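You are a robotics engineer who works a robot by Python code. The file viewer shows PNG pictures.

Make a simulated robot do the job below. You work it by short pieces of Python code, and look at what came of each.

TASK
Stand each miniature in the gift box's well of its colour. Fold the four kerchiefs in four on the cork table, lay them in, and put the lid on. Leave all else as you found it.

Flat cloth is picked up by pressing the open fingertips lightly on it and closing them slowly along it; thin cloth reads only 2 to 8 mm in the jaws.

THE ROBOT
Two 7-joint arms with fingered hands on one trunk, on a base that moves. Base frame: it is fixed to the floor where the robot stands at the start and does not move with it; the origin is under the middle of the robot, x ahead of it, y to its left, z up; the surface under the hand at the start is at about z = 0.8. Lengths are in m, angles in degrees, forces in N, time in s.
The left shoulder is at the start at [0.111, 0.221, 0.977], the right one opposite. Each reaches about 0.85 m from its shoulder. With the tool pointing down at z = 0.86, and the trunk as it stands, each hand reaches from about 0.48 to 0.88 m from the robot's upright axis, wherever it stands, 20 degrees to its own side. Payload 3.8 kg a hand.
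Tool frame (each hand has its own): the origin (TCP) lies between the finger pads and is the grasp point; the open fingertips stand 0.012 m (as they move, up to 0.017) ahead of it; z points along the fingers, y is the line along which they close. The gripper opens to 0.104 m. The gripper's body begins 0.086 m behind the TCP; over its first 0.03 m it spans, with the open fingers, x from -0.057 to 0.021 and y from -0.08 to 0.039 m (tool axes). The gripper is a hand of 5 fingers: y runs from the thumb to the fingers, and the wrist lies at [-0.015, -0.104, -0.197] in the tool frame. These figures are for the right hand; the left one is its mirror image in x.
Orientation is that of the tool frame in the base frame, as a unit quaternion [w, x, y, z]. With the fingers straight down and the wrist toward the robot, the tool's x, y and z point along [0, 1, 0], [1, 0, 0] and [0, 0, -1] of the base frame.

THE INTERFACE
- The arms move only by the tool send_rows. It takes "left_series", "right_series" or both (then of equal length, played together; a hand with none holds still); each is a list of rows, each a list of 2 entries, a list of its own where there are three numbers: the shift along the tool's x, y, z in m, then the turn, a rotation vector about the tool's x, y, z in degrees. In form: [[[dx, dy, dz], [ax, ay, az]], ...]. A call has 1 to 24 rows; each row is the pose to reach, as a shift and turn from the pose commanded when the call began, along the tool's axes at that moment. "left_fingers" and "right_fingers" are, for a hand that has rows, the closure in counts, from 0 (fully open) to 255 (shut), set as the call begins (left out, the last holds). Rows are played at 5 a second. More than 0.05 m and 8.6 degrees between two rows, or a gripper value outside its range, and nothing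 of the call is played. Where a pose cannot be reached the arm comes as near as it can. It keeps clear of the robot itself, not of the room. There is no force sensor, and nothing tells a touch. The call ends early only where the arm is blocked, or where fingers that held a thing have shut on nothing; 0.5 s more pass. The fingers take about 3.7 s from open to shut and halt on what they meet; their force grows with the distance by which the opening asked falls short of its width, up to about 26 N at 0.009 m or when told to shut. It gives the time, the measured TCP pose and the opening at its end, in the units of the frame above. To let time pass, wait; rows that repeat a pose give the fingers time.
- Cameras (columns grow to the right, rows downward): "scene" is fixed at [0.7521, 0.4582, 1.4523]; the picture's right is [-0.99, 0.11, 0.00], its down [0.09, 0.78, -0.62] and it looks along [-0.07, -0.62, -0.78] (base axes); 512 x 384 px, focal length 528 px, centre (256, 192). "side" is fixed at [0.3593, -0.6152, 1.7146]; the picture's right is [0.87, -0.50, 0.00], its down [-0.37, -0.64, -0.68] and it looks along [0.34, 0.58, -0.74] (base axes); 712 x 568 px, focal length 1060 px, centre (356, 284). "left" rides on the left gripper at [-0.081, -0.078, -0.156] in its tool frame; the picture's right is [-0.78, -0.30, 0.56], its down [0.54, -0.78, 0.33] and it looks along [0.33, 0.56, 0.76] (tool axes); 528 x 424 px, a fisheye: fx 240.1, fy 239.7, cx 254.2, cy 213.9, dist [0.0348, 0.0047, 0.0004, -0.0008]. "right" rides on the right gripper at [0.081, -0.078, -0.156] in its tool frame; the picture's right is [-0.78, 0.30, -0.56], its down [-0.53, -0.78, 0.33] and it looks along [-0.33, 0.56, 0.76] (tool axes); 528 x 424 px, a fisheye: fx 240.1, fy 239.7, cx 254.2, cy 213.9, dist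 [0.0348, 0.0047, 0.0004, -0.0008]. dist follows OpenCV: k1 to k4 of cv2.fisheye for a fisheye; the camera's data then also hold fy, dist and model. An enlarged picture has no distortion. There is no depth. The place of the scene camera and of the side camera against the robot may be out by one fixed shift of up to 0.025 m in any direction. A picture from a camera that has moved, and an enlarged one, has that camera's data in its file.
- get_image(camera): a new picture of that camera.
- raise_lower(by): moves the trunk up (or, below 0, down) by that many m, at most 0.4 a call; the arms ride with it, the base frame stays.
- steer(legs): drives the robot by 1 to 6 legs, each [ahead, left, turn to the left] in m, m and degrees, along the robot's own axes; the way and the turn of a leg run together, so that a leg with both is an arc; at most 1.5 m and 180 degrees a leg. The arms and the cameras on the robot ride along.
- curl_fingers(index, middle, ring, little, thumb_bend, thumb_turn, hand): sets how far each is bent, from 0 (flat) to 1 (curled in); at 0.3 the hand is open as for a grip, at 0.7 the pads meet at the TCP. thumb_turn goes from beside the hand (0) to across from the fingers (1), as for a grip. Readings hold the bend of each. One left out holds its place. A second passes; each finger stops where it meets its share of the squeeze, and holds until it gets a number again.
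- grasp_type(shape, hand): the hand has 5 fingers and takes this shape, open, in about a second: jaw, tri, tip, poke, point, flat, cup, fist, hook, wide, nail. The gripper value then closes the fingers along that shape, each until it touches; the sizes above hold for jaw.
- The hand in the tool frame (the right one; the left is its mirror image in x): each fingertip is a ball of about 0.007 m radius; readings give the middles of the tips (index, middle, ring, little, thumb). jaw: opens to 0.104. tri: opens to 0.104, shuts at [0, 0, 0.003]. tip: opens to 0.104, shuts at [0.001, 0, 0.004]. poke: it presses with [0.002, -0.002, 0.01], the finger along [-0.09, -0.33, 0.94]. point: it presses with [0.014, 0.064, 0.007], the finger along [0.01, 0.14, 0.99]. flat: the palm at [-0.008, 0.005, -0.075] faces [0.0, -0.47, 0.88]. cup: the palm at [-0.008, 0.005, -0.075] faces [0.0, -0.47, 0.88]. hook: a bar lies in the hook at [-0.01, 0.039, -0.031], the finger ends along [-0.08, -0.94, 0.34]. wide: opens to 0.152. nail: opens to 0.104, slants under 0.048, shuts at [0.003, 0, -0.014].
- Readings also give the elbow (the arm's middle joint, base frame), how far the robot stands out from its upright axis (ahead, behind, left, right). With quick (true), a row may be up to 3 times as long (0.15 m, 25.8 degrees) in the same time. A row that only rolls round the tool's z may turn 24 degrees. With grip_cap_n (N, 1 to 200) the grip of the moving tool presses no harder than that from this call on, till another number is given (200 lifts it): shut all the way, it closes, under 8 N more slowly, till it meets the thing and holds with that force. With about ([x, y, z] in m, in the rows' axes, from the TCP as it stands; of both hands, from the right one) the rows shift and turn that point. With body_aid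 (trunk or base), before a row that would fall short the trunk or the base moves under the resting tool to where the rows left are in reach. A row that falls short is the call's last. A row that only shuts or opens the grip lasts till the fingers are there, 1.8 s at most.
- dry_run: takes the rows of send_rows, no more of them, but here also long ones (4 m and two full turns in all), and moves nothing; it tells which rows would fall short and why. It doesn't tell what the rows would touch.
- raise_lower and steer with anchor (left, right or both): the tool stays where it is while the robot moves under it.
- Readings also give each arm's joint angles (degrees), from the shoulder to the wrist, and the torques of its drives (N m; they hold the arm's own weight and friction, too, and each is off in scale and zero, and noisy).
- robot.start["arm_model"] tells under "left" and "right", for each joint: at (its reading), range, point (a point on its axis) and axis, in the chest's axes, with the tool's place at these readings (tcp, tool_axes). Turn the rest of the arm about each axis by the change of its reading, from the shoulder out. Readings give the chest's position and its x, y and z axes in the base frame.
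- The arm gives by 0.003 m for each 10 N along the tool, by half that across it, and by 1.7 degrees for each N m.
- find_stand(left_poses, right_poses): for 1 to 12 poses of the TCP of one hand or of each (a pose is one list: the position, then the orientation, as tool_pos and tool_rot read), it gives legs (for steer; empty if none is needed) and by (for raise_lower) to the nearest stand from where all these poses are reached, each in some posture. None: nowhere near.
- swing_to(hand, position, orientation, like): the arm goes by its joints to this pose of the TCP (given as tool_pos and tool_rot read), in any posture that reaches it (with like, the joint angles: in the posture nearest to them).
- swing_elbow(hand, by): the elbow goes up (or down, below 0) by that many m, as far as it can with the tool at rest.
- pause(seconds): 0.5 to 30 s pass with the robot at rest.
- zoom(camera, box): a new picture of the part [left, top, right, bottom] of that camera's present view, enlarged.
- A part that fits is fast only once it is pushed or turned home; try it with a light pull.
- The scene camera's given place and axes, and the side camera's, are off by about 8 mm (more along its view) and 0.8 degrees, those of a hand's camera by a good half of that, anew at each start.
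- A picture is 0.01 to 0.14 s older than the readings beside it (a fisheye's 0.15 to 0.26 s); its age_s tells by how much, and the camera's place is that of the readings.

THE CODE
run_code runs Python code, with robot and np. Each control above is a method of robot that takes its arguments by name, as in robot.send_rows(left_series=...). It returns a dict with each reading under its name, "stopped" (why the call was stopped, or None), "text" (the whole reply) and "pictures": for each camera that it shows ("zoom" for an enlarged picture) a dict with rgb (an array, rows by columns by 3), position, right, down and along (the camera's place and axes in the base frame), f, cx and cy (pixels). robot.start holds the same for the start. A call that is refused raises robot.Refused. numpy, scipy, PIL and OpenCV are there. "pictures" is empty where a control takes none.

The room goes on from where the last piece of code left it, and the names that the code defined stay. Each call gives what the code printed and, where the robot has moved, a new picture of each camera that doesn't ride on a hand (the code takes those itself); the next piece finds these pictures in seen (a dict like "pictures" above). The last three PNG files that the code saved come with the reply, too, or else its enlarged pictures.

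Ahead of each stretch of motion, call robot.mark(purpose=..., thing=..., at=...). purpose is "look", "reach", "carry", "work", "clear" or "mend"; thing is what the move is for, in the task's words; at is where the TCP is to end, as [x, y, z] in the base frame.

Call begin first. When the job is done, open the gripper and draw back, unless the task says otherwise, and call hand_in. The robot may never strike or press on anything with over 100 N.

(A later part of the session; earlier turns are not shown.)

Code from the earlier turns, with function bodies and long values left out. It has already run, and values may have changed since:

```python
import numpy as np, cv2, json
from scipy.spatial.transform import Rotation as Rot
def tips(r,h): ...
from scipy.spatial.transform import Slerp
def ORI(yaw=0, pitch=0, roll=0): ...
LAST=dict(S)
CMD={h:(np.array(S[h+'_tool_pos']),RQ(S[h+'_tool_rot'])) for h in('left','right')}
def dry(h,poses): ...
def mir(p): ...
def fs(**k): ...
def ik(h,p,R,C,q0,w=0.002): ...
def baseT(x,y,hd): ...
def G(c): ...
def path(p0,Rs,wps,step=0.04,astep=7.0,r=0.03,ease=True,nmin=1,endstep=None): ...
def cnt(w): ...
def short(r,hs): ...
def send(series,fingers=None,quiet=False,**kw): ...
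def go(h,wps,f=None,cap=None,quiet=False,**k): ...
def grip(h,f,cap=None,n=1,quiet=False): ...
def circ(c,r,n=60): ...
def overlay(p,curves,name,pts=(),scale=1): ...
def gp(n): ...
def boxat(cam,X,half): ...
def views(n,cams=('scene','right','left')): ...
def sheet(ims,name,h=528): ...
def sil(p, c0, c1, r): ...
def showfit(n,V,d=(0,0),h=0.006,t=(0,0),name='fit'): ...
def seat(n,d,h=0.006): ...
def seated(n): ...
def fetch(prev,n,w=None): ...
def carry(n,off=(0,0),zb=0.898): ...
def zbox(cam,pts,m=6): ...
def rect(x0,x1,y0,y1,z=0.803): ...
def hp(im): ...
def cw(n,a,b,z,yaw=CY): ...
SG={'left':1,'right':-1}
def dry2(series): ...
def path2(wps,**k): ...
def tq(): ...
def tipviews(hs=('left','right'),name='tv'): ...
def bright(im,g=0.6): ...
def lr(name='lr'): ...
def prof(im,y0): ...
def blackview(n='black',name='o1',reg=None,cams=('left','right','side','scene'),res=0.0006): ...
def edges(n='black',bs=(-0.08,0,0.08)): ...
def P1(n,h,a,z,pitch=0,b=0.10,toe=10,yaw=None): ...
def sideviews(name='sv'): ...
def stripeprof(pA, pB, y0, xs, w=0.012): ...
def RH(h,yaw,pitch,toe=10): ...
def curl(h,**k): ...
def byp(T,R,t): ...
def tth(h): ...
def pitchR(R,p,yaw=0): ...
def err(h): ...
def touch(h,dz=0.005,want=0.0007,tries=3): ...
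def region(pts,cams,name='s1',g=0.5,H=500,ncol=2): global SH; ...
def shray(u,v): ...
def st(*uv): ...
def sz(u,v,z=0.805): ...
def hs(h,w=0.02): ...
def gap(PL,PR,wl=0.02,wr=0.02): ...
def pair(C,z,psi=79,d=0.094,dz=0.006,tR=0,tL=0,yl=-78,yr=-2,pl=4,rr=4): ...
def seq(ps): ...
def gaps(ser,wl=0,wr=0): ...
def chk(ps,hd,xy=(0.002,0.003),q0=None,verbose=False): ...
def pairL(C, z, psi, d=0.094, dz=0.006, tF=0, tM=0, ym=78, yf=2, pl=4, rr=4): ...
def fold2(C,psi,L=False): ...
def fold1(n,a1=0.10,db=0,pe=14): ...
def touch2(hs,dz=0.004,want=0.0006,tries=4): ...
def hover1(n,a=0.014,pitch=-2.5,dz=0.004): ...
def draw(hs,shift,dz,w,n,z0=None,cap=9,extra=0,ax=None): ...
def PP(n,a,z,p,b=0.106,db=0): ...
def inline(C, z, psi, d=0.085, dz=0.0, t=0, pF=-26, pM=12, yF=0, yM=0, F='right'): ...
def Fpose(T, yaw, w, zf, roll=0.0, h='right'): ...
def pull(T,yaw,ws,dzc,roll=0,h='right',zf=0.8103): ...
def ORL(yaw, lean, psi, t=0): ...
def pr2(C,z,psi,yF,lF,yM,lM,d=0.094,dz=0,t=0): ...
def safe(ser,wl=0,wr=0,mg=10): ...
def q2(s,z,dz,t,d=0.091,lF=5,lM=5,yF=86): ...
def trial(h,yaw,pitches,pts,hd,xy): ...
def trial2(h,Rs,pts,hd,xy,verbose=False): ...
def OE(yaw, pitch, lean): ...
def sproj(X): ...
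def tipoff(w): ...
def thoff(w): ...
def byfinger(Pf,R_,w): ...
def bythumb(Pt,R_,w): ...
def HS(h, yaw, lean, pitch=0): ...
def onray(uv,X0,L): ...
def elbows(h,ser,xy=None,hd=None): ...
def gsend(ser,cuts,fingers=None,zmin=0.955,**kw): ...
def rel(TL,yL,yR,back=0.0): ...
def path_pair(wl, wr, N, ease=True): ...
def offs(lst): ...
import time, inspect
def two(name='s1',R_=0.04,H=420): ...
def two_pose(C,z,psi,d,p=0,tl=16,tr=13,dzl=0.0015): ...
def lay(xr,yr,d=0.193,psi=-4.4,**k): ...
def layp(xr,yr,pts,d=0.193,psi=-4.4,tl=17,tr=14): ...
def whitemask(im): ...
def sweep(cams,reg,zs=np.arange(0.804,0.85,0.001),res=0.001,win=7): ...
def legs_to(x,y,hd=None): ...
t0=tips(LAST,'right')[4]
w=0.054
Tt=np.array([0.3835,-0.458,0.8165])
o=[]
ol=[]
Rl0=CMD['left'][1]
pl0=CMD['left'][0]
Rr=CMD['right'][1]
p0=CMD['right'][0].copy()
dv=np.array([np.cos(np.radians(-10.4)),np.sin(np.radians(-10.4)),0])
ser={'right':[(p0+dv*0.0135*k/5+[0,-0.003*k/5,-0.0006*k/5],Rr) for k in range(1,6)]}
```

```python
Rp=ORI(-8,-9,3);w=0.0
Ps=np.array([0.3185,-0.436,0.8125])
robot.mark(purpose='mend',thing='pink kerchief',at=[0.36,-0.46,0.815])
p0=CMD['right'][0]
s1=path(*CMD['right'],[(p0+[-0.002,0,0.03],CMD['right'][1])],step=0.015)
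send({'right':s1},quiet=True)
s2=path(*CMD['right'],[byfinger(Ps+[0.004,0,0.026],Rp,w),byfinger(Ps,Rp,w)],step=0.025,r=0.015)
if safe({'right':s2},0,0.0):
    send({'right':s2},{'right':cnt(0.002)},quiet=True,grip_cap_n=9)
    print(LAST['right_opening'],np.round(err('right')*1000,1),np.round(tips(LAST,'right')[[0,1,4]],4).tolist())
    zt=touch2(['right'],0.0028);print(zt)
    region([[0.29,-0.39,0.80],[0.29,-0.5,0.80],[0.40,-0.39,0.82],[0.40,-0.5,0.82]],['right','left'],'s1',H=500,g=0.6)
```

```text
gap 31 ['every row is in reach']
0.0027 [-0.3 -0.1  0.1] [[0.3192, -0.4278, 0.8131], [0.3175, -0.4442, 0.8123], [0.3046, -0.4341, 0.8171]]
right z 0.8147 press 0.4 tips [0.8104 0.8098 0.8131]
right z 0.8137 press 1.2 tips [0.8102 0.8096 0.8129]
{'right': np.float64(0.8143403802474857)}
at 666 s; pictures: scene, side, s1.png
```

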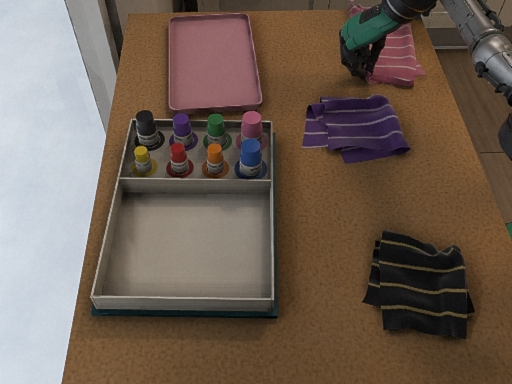

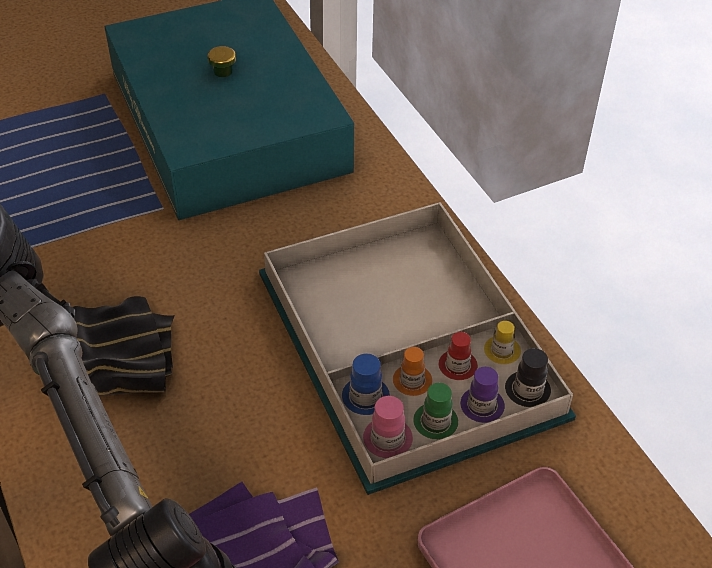

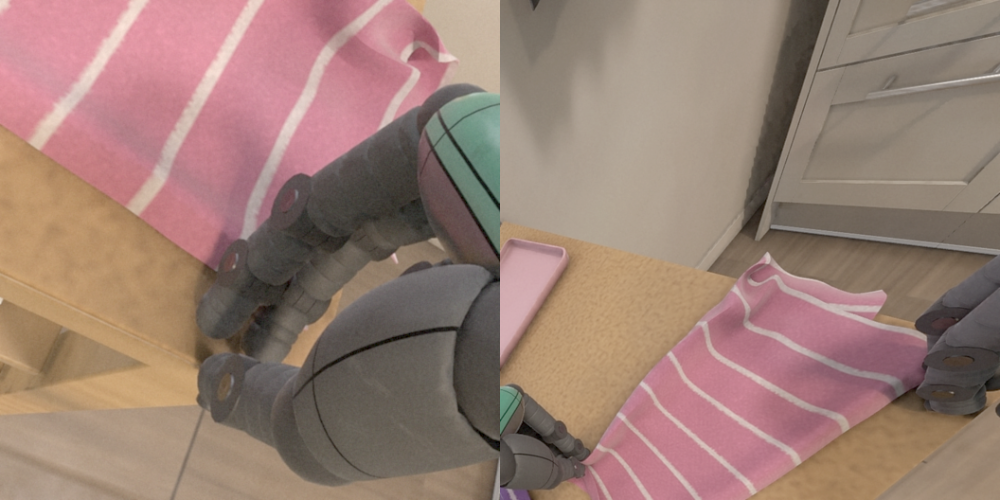

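```python
p0=CMD['right'][0].copy();p0[2]=0.8146
dv=np.array([0.88,-0.475,0])
ser={'right':[(p0+dv*0.032*k/6+[0,0,0.0003*k/6],Rp) for k in range(1,7)]}
r=send(ser,quiet=True)
print(LAST['right_opening'],np.round(err('right')*1000,1),np.round(tips(LAST,'right')[[0,1,4]],4).tolist())
blackview('pink','o1',reg=(0.29,0.51,-0.53,-0.2),cams=('left','right'),res=0.0005)
region([[0.31,-0.39,0.80],[0.31,-0.51,0.80],[0.48,-0.39,0.83],[0.48,-0.51,0.83]],['right','left'],'s1',H=500,g=0.6)
```

```text
0.0016 [0.3 0.2 0.4] [[0.3496, -0.4429, 0.8105], [0.3461, -0.4603, 0.8099], [0.3314, -0.4486, 0.8133]]
at 668 s; pictures: scene, side, o1.png, s1.png
```

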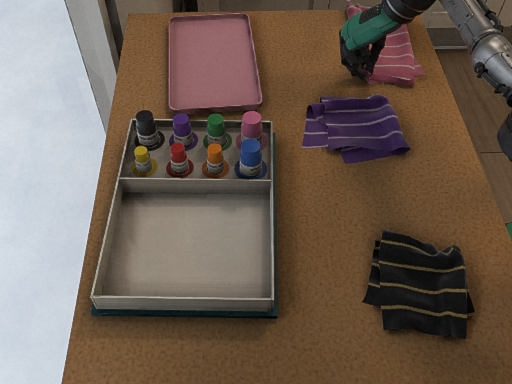

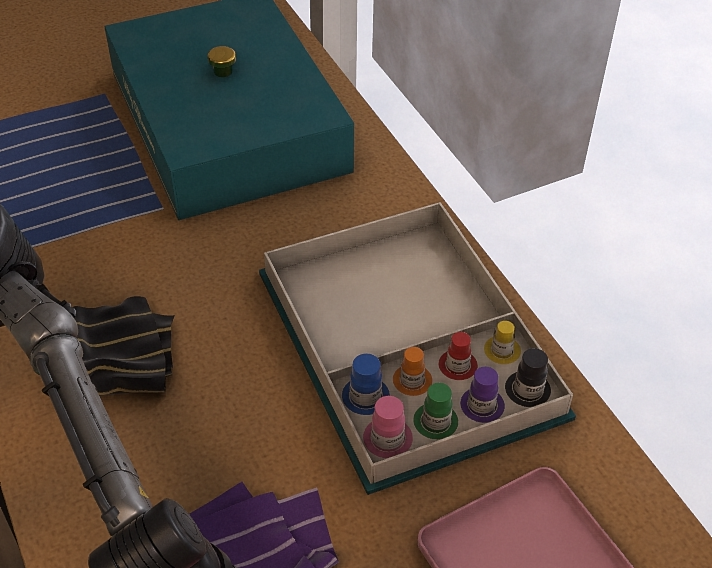

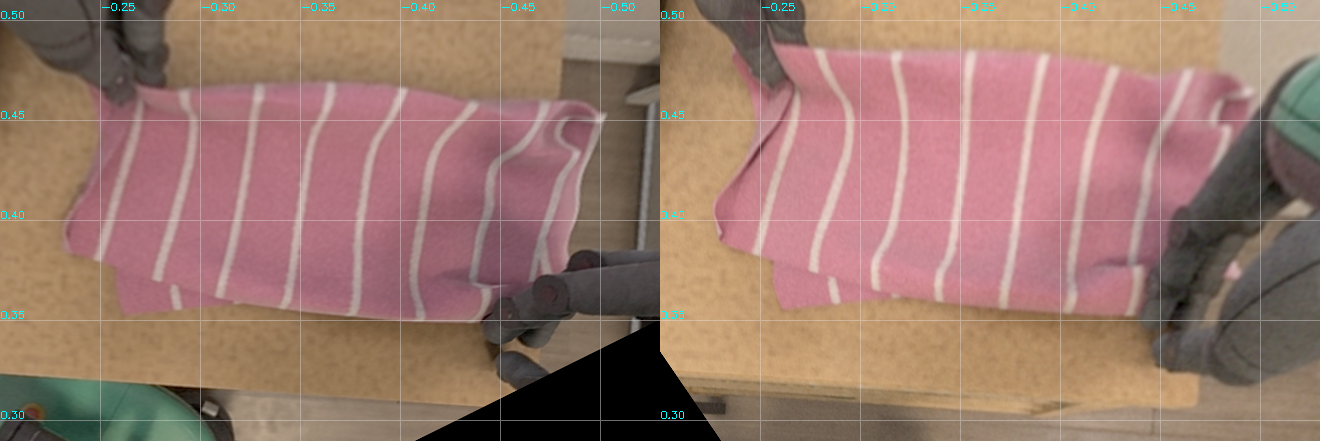

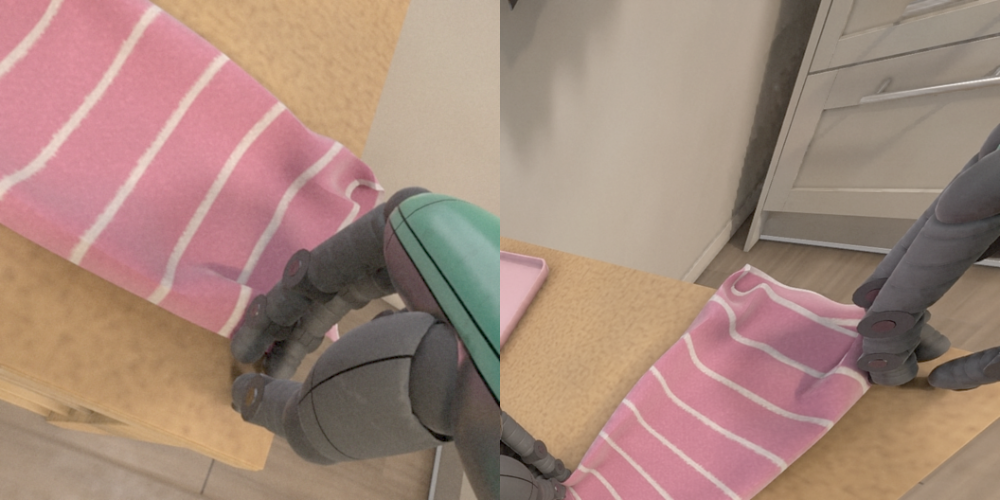

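```python
def fp(h='right'): 
    t=tips(LAST,h);return (t[0]+t[1])/2
f0=fp();off=CMD['right'][0]-f0;print(f0,off)
Rp2=ORI(-3,-9,0)
off2=Rp2.apply(Rp.inv().apply(off))
pts=[(0.356,-0.455,0.8108),(0.364,-0.457,0.8122),(0.376,-0.459,0.813),(0.39,-0.46,0.813),(0.404,-0.461,0.813),(0.418,-0.462,0.813),(0.43,-0.463,0.813),(0.442,-0.464,0.813),(0.452,-0.4645,0.813)]
sl=Slerp([0,1],Rot.concatenate([Rp,Rp2]))
ser={'right':[(np.array(p)+sl(min(1,(k+1)/4)).apply(Rp.inv().apply(off)),sl(min(1,(k+1)/4))) for k,p in enumerate(pts)]}
robot.mark(purpose='mend',thing='pink kerchief',at=[0.47,-0.465,0.817])
if safe(ser,0,0):
    r=send(ser,quiet=True)
    print(LAST['right_opening'],np.round(err('right')*1000,1),np.round(tips(LAST,'right')[[0,1,4]],4).tolist())
    blackview('pink','o1',reg=(0.29,0.53,-0.53,-0.2),cams=('left','right'),res=0.0005)
    region([[0.34,-0.39,0.80],[0.34,-0.51,0.80],[0.5,-0.39,0.83],[0.5,-0.51,0.83]],['right','left','scene'],'s1',H=500,g=0.6)
```

```text
[ 0.3478 -0.4516  0.8102] [-0.0074  0.0011  0.0047]
gap 2 ['every row is in reach']
at 668 s; pictures: scene, side
```

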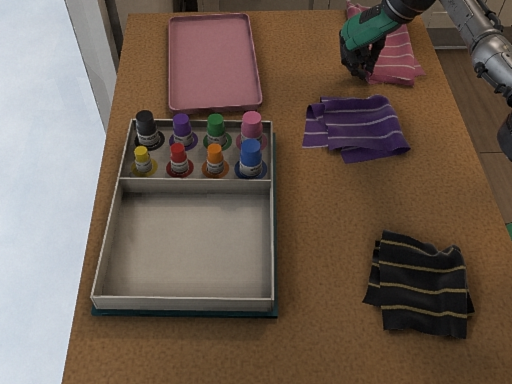

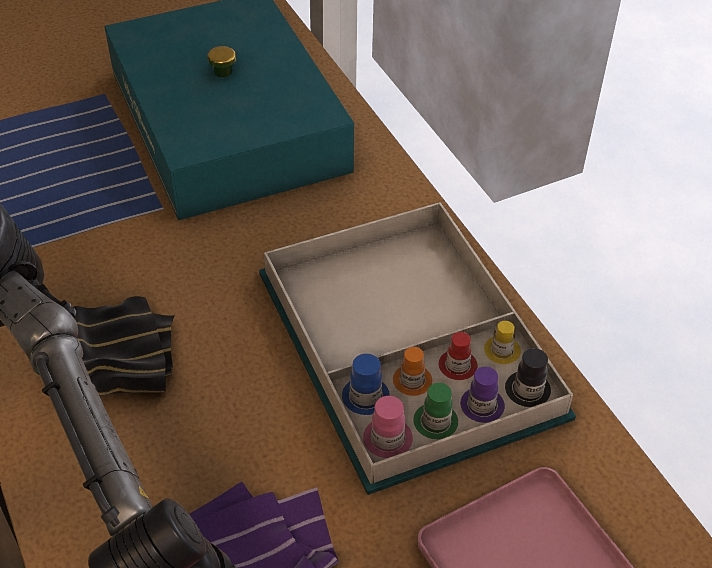

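```python
Rp2=ORI(7,-6,2)
sl=Slerp([0,1],Rot.concatenate([Rp,Rp2]))
ser={'right':[(np.array(p)+sl(min(1,(k+1)/6)).apply(Rp.inv().apply(off)),sl(min(1,(k+1)/6))) for k,p in enumerate(pts)]}
if safe(ser,0,0):
    r=send({'right':ser['right'][:6]},quiet=True)
    print(LAST['right_opening'],np.round(err('right')*1000,1),np.round(tips(LAST,'right')[[0,1,4]],4).tolist())
    blackview('pink','o1',reg=(0.29,0.53,-0.53,-0.2),cams=('left','right'),res=0.0005)
    region([[0.34,-0.39,0.80],[0.34,-0.51,0.80],[0.5,-0.39,0.83],[0.5,-0.51,0.83]],['right','left','scene'],'s1',H=500,g=0.6)
```

```text
gap 23 ['every row is in reach']
0.0016 [-0.2 -0.   0.4] [[0.417, -0.4535, 0.8132], [0.4182, -0.4713, 0.8128], [0.4008, -0.4637, 0.8152]]
at 670 s; pictures: scene, side, o1.png, s1.png
```

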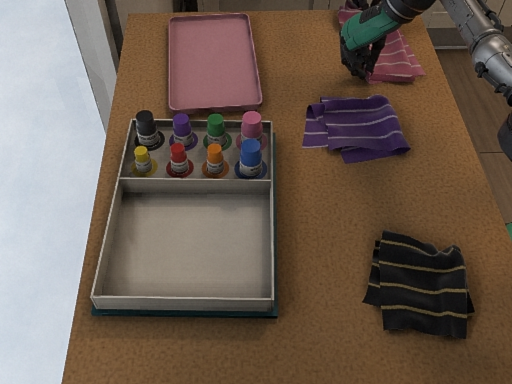

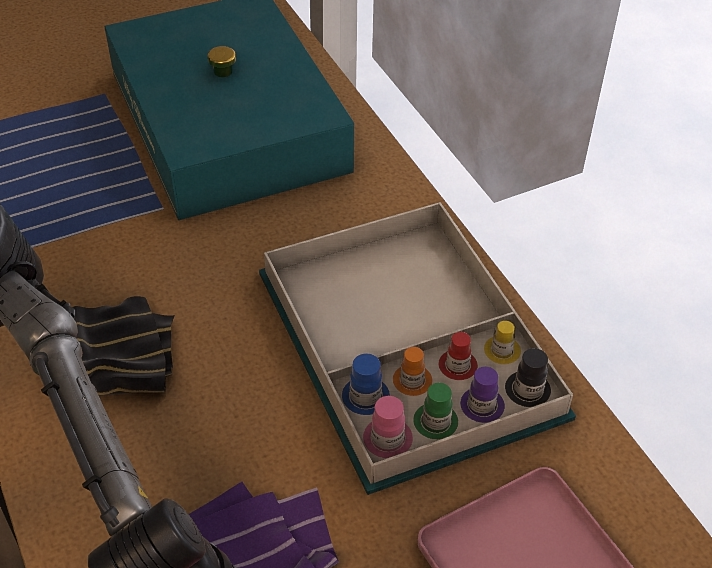

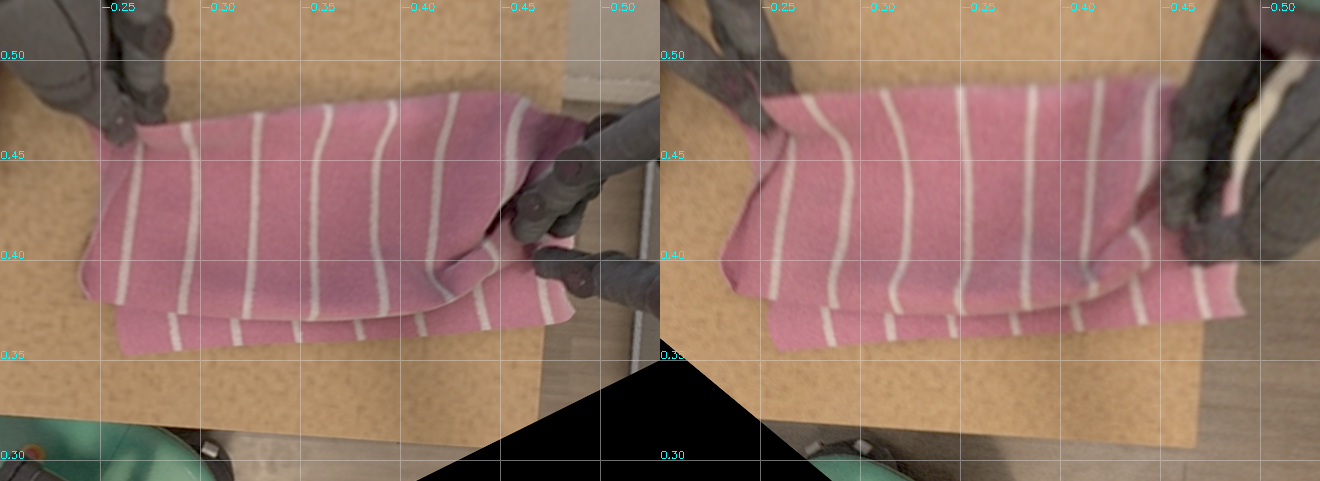

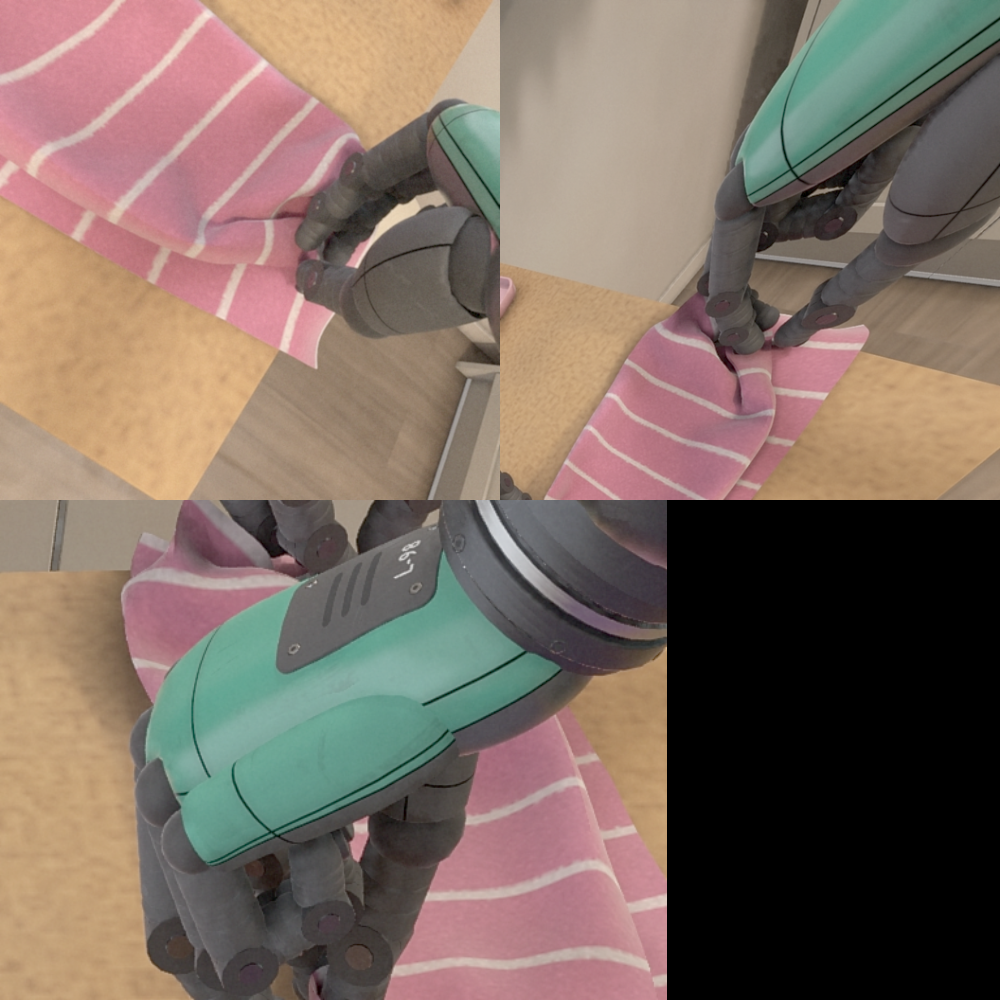

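```python
Rp3=ORI(7,-12,2);sl=Slerp([0,1],Rot.concatenate([Rp2,Rp3]));offT=Rp.inv().apply(off)
pts=[(0.418-0.04*k/6,-0.462-0.002*k/6,0.8125) for k in range(1,7)]
ser={'right':[(np.array(p)+sl(min(1,(k+1)/2)).apply(offT),sl(min(1,(k+1)/2))) for k,p in enumerate(pts)]}
if safe(ser,0,0):
    r=send(ser,quiet=True)
    print(LAST['right_opening'],np.round(err('right')*1000,1),np.round(tips(LAST,'right')[[0,1,4]],4).tolist())
    blackview('pink','o1',reg=(0.29,0.53,-0.53,-0.2),cams=('left','right'),res=0.0005)
    region([[0.34,-0.39,0.80],[0.34,-0.51,0.80],[0.5,-0.39,0.83],[0.5,-0.51,0.83]],['right','left','scene'],'s1',H=500,g=0.6)
```

```text
gap 30 ['every row is in reach']
0.0016 [-1.2 -0.5 -0.1] [[0.3761, -0.456, 0.8122], [0.3772, -0.4738, 0.812], [0.3601, -0.4661, 0.8159]]
at 671 s; pictures: scene, side, o1.png, s1.png
```

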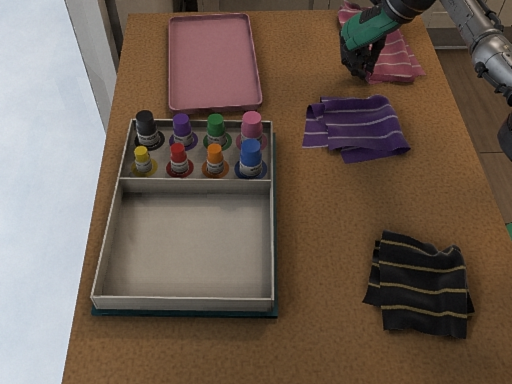

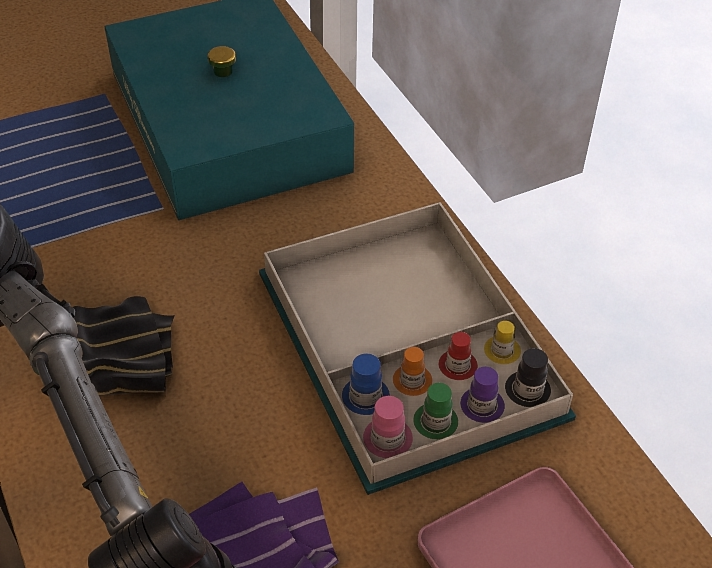

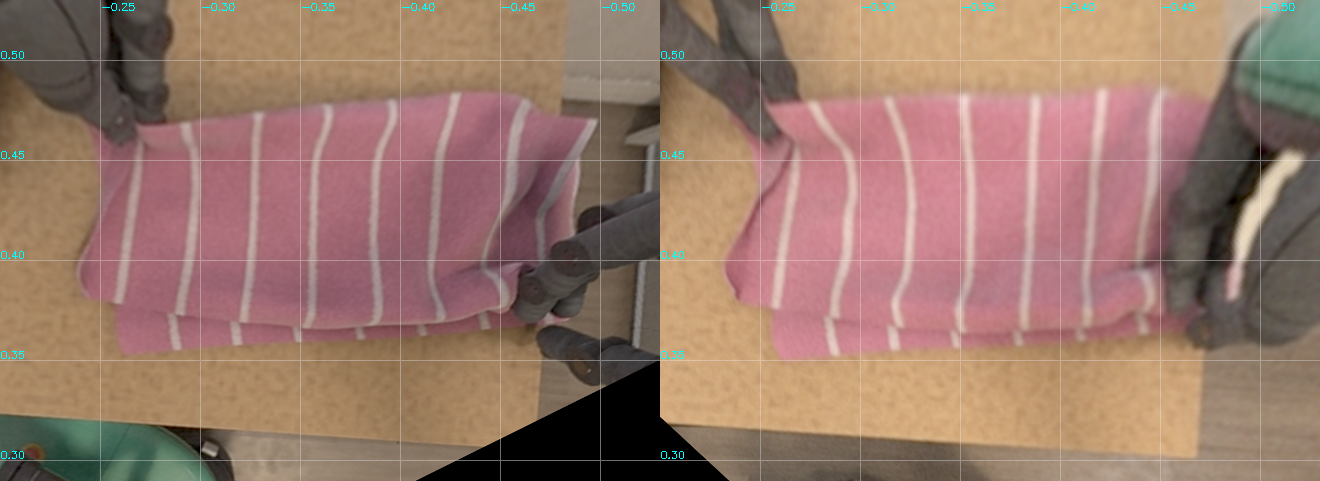

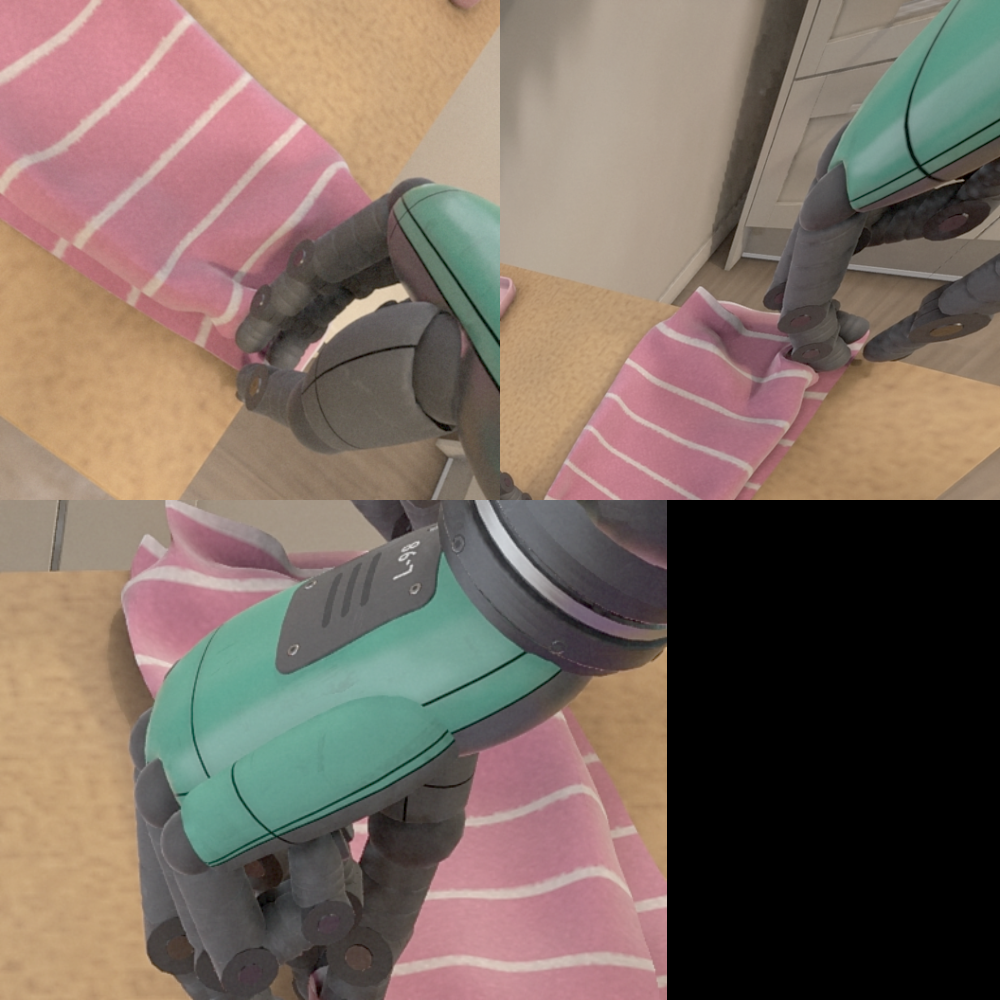

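```python
robot.mark(purpose='reach',thing='pink kerchief',at=[0.472,-0.464,0.818])
Rq=ORI(11,-1,2);Tq=np.array([0.470,-0.464,0.8175])
p0=CMD['right'][0]
ser={'right':path(*CMD['right'],[(p0+[-0.002,0,0.03],Rp3),(Tq+[0,0,0.033],Rq),(Tq+[0,0,0.02],Rq)],step=0.025,r=0.02)}
if safe(ser,0,0.03):
    send(ser,{'right':cnt(0.03)},quiet=True)
    print(LAST['right_opening'],np.round(err('right')*1000,1),np.round(tips(LAST,'right')[[0,1,4]],4).tolist())
    blackview('pink','o1',reg=(0.29,0.53,-0.53,-0.2),cams=('left','right'),res=0.0005)
    region([[0.35,-0.41,0.80],[0.35,-0.51,0.80],[0.5,-0.41,0.83],[0.5,-0.51,0.83]],['right','left','scene'],'s1',H=560,g=0.6)
```

```text
gap 29 ['every row is in reach']
0.0285 [-0.9  0.1  0.4] [[0.4891, -0.4521, 0.8337], [0.4919, -0.4668, 0.8335], [0.447, -0.4687, 0.8352]]
at 673 s; pictures: scene, side, o1.png, s1.png
```

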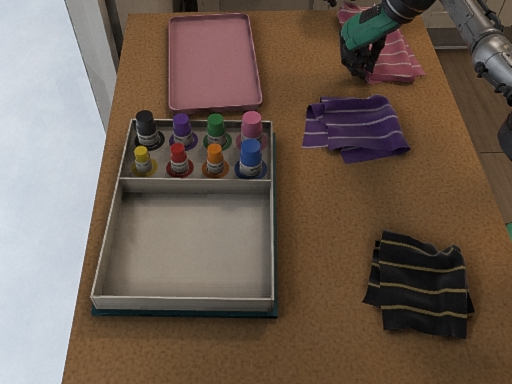

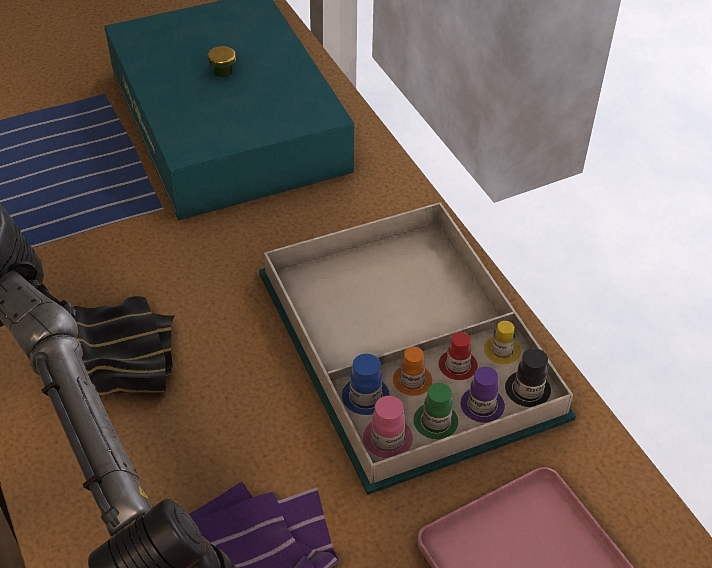

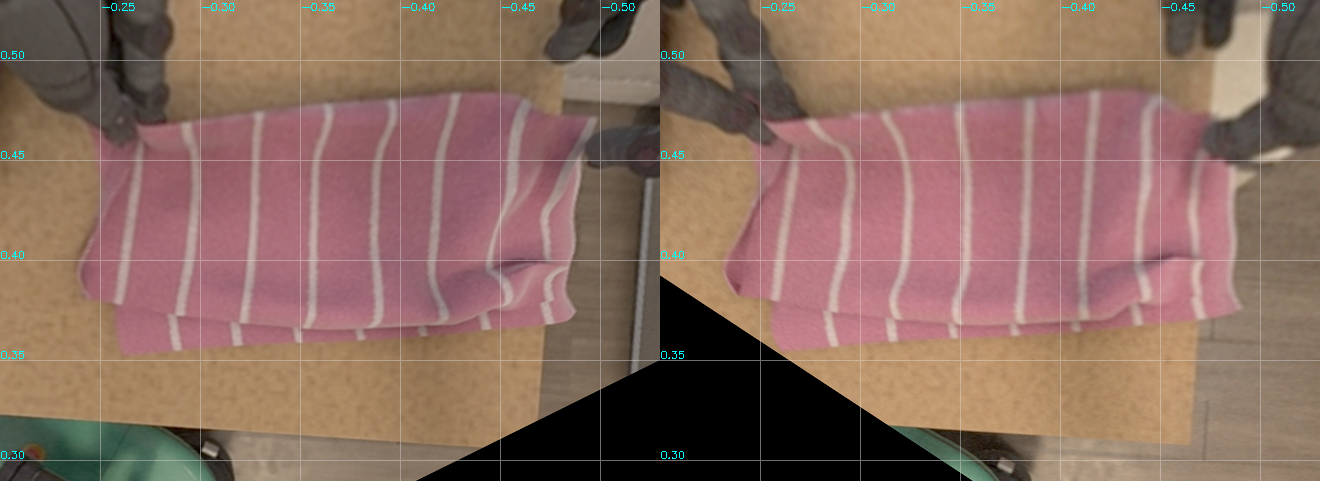

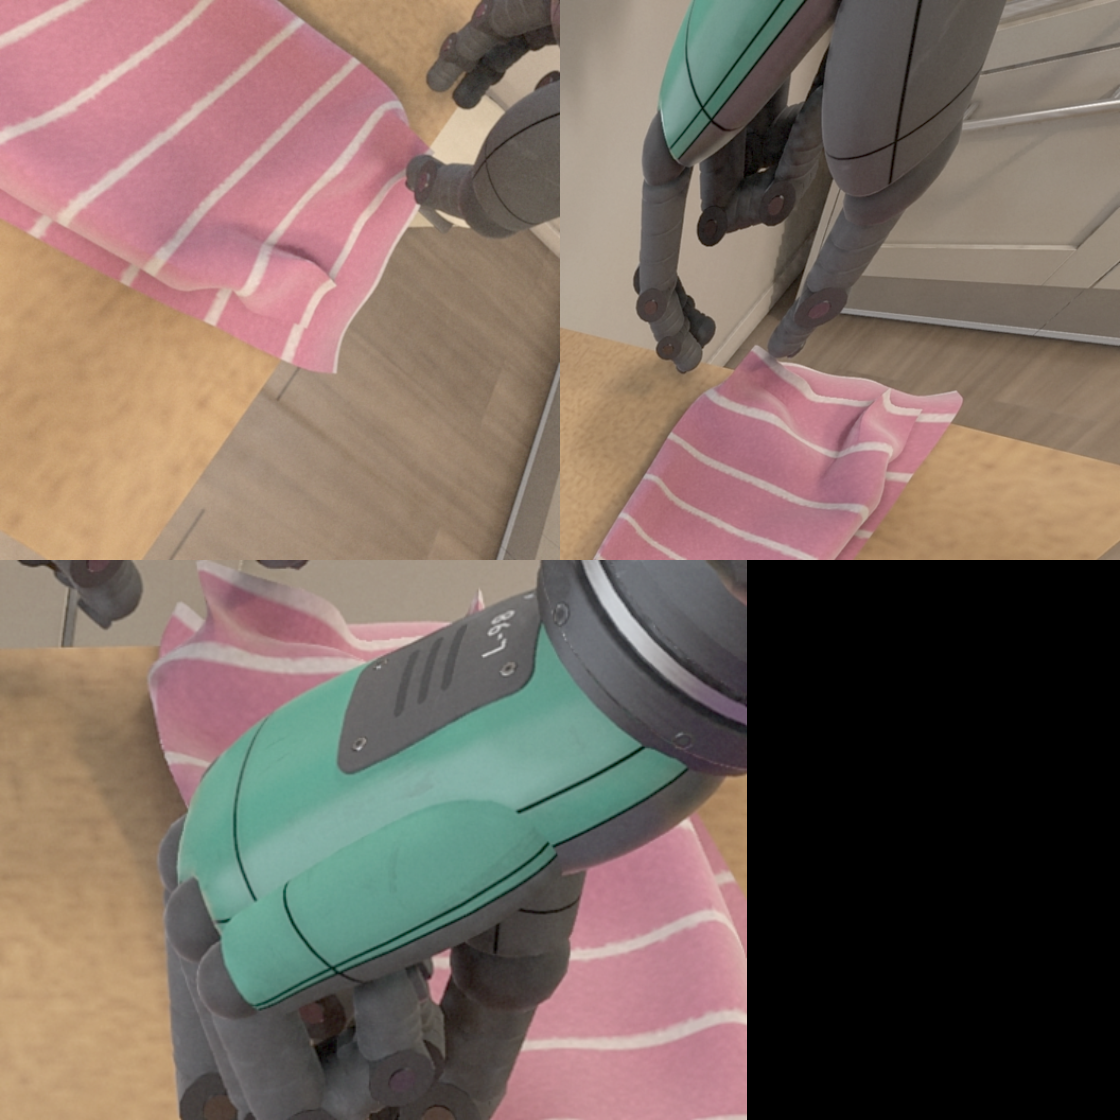

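```python
robot.mark(purpose='mend',thing='pink kerchief',at=[0.38,-0.44,0.817])
pl0,Rl0=CMD['left']
send({'left':[(pl0+[0.001,0,0.001],Rl0),(pl0+[0.001,0,0.003],Rl0),(pl0+[0.001,0.001,0.01],Rl0),(pl0+[0,0.002,0.024],Rl0)]},{'left':cnt(0.018)},quiet=True)
RLd=ORI(-38,-13,-2);RRd=ORI(22,-13,2)
PL=np.array([0.393,-0.264,0.8165]);PR=np.array([0.381,-0.436,0.8155])
w=0.012
ser=path2({'left':[byfinger(PL+[0.015,0.002,0.03],RLd,w),byfinger(PL+[0,0,0.012],RLd,w),byfinger(PL,RLd,w)],'right':[byfinger(PR+[0.015,-0.005,0.028],RRd,w),byfinger(PR+[0,0,0.012],RRd,w),byfinger(PR,RRd,w)]},step=0.022,r=0.012)
if safe(ser,0.02,0.02):
    send(ser,{h:cnt(w) for h in SG},quiet=True)
    for h in SG: print(h,LAST[h+'_opening'],np.round(err(h)*1000,1),np.round(tips(LAST,h)[[0,1,4]],4).tolist())
    blackview('pink','o1',reg=(0.29,0.53,-0.53,-0.2),cams=('left','right'),res=0.0005)
    two(R_=0.045)
```

```text
gap 35 ['every row is in reach']
left 0.0109 [-0.2  0.   0.9] [[0.3878, -0.2713, 0.8181], [0.3978, -0.2569, 0.8171], [0.3725, -0.2477, 0.8245]]
right 0.0121 [-0.7  0.1 -0. ] [[0.3778, -0.4278, 0.816], [0.3835, -0.4433, 0.8147], [0.3562, -0.4454, 0.8225]]
at 676 s; pictures: scene, side, o1.png, s1.png
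```

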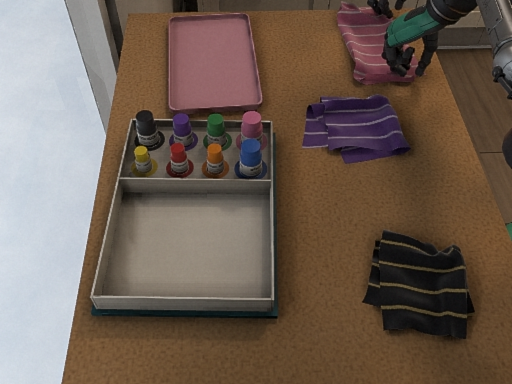

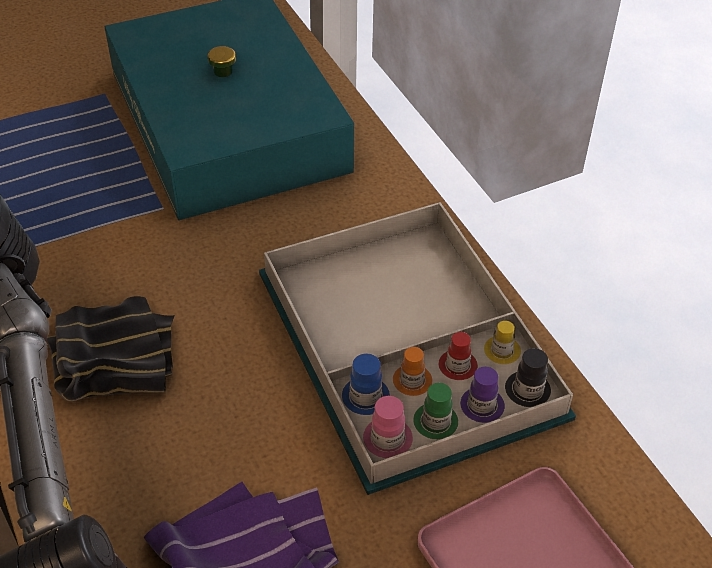

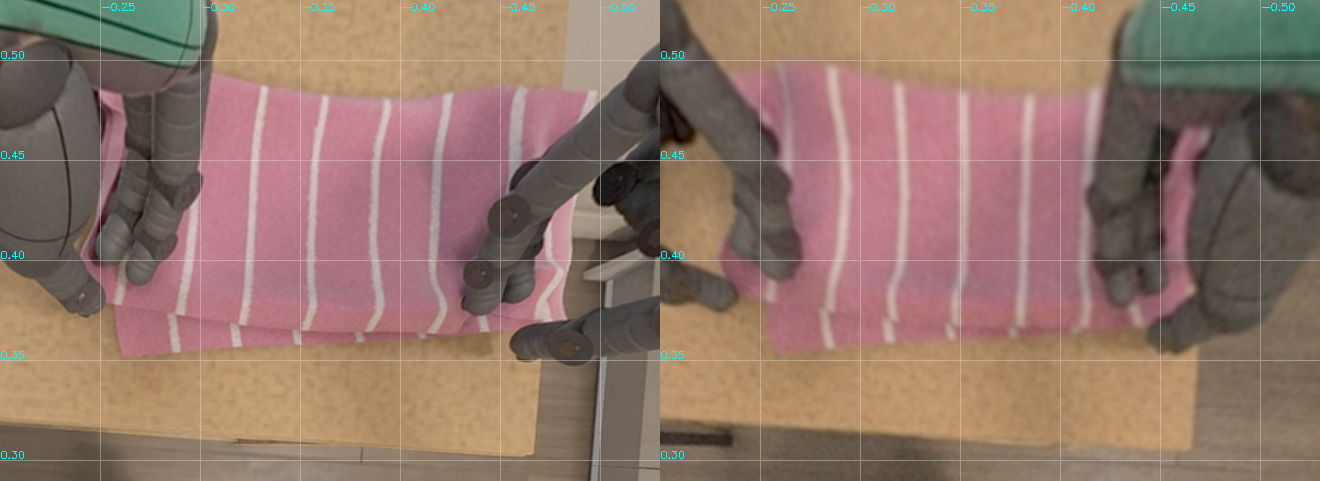

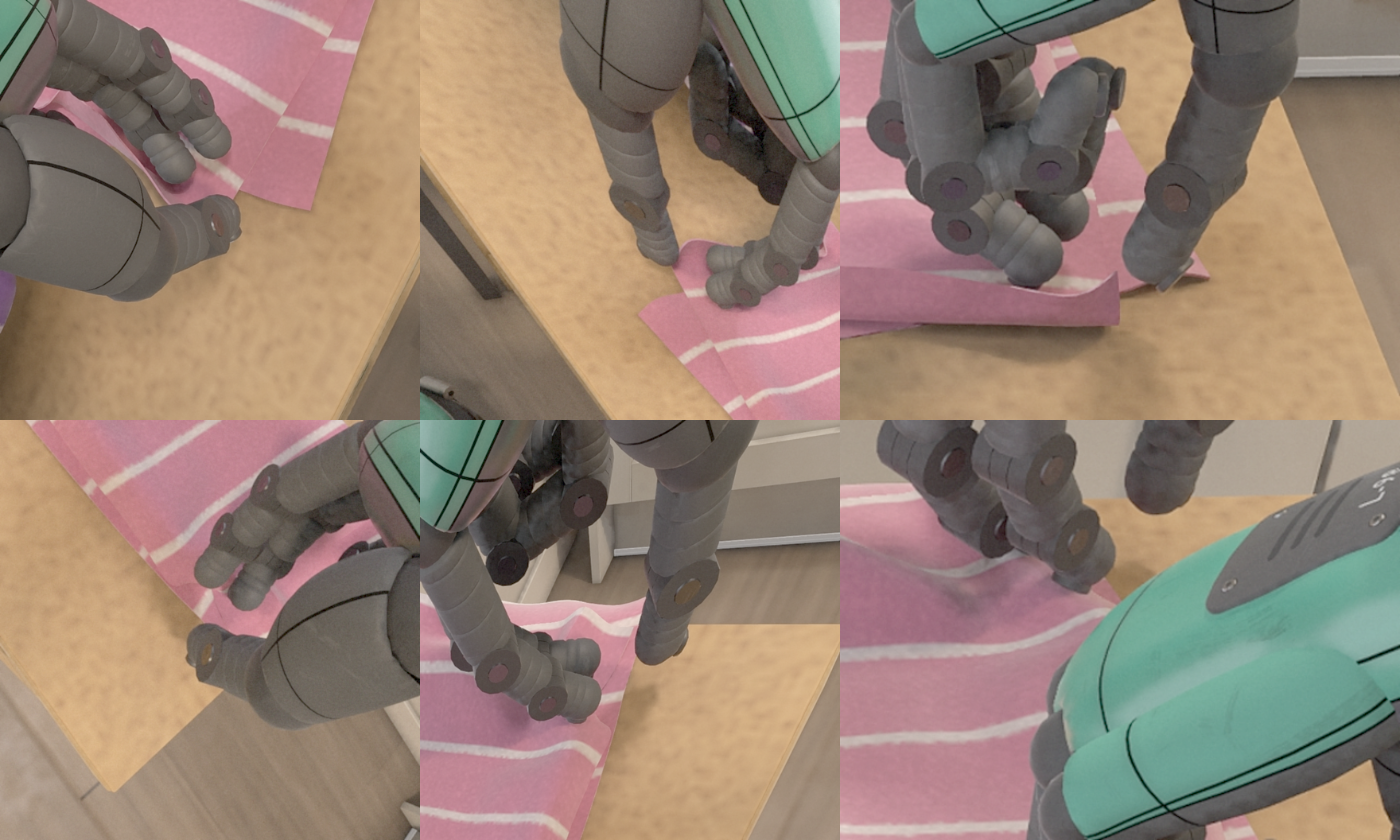

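```python
ser={'left':[byfinger(np.r_[PL[:2],0.8136]+np.array([-0.026,-0.024,0])*k/6,RLd,w) for k in range(0,7)],'right':[byfinger(np.r_[PR[:2],0.8124]+np.array([-0.005,-0.023,0])*k/6,RRd,w) for k in range(0,7)]}
for h in SG: ser[h]=[ser[h][0]]+ser[h]
if safe(ser,0.02,0.02):
    send(ser,quiet=True)
    for h in SG: print(h,LAST[h+'_opening'],np.round(err(h)*1000,1),np.round(tips(LAST,h)[[0,1,4]],4).tolist())
    blackview('pink','o1',reg=(0.29,0.53,-0.53,-0.2),cams=('left','right','scene'),res=0.0005)
```

```text
gap 41 ['every row is in reach']
left 0.0109 [-0.  -0.3  0.5] [[0.362, -0.2956, 0.8148], [0.372, -0.2812, 0.8138], [0.3467, -0.272, 0.8212]]
right 0.0121 [-0.3  0.1  0.1] [[0.3732, -0.4508, 0.813], [0.3789, -0.4663, 0.8117], [0.3516, -0.4684, 0.8195]]
at 678 s; pictures: scene, side, o1.png
```

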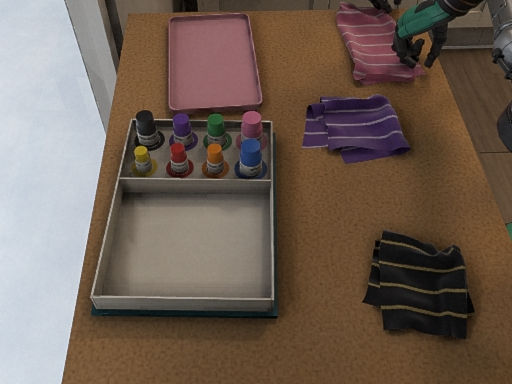

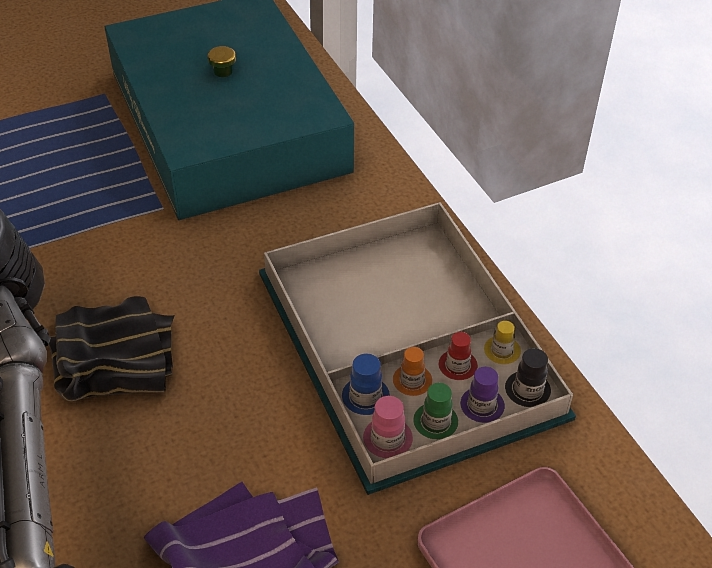

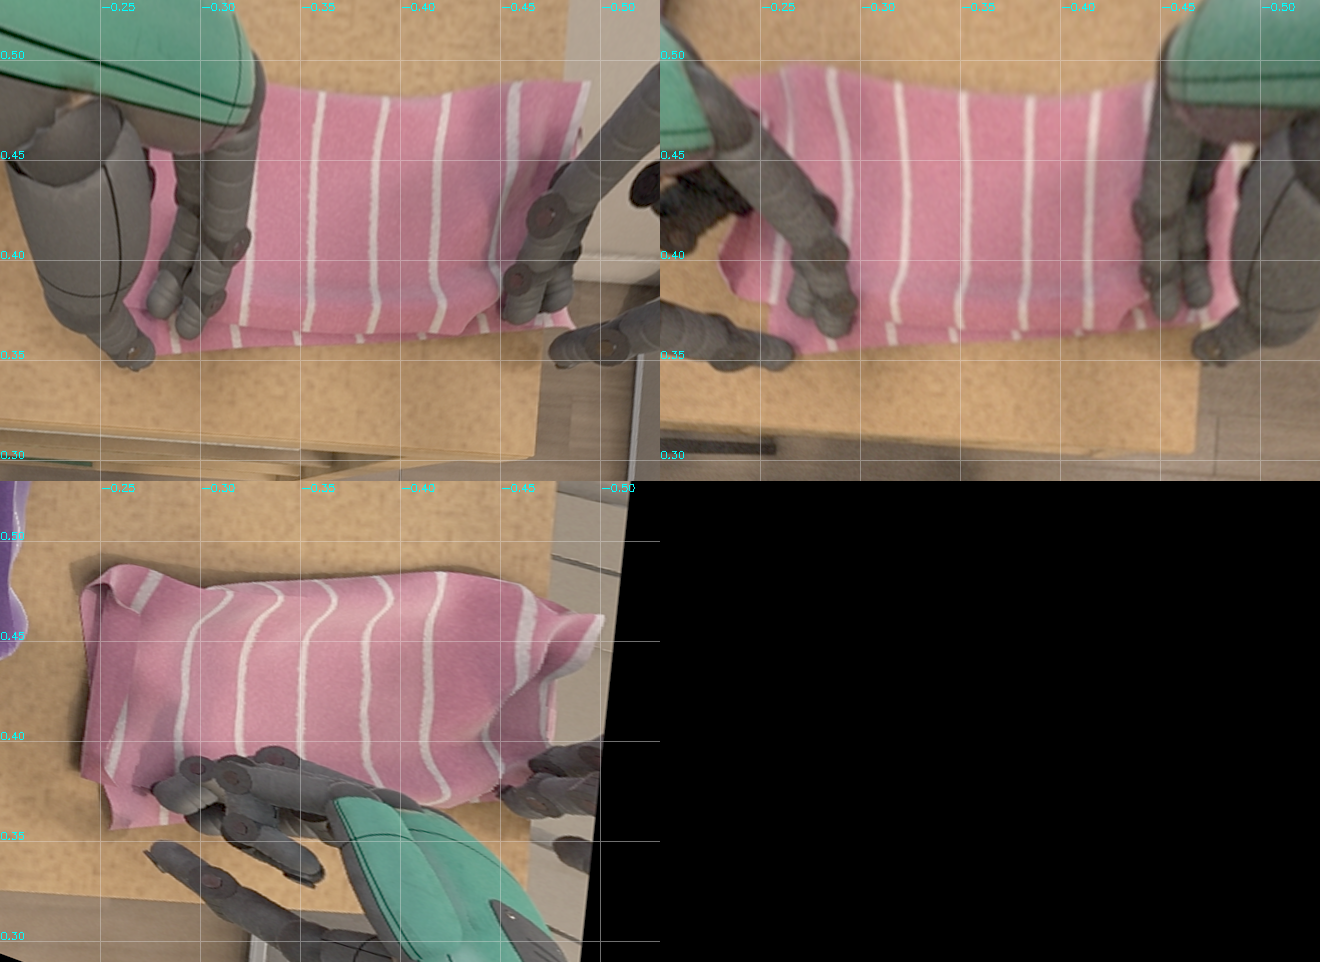

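```python
print(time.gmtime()[3:5])
RLp=ORI(-93,0,0);TLp=np.array([0.397,-0.2395,0.8205])
RH=ORI(-94,-33,0);wU=0.054
HR=byfinger([0.425,-0.515,0.85],RH,wU)
robot.mark(purpose='mend',thing='pink kerchief',at=TLp.tolist())
wl=[(CMD['left'][0]+[0,0,0.03],ORI(-45,-11,-1)),(TLp+[0,0,0.04],ORI(-85,-2,0)),(TLp+[0,0,0.03],RLp)]
wr=[(CMD['right'][0]+[0,-0.002,0.03],ORI(15,-13,2)),(np.array([0.41,-0.49,0.872]),ORI(-45,-22,0)),HR]
ser=path2({'left':wl,'right':wr},step=0.03,astep=8)
print(len(ser['left']),elbows('left',ser['left'])[-1],elbows('right',ser['right'])[::3])
if safe(ser,0.025,0.054):
    send(ser,{'left':cnt(0.022),'right':cnt(wU)})
    blackview('pink','o1',reg=(0.29,0.53,-0.53,-0.2),cams=('left','right','scene'),res=0.0005)
    region([[0.34,-0.21,0.80],[0.34,-0.3,0.80],[0.5,-0.21,0.83],[0.5,-0.3,0.83]],['left','right','scene'],'s1',H=560,g=0.6)
```

```text
(20, 58)
17 (np.float64(1.005), -59, 0) [(np.float64(0.97), -81, 0), (np.float64(0.987), -84, 0), (np.float64(1.0), -89, 0), (np.float64(1.011), -95, 0), (np.float64(1.015), -99, 0), (np.float64(1.016), -103, 0)]
gap 44 ['every row is in reach']
t=682.2 stopped=None
 left: pos [0.3963, -0.2396, 0.8517] err_mm [-0.7 -0.1  1.2] rot_err [-0.  -0.1  0.1] open 0.0199 q [117.6, 44.1, -86.8, 105.3, 98.1, -59.3, -2.2]
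 right: pos [0.4263, -0.4886, 0.8718] err_mm [-0.5  0.1 -0.1] rot_err [ 0.1  0.  -0.2] open 0.0519 q [116.7, 20.7, -77.1, 44.4, 79.0, -104.4, 87.4] left joints allow a turn about the tool's z of: [150.0, -190.0] right joints allow a turn about the tool's z of: [10.0, -130.0]
at 682 s; pictures: scene, side, o1.png, s1.png
```

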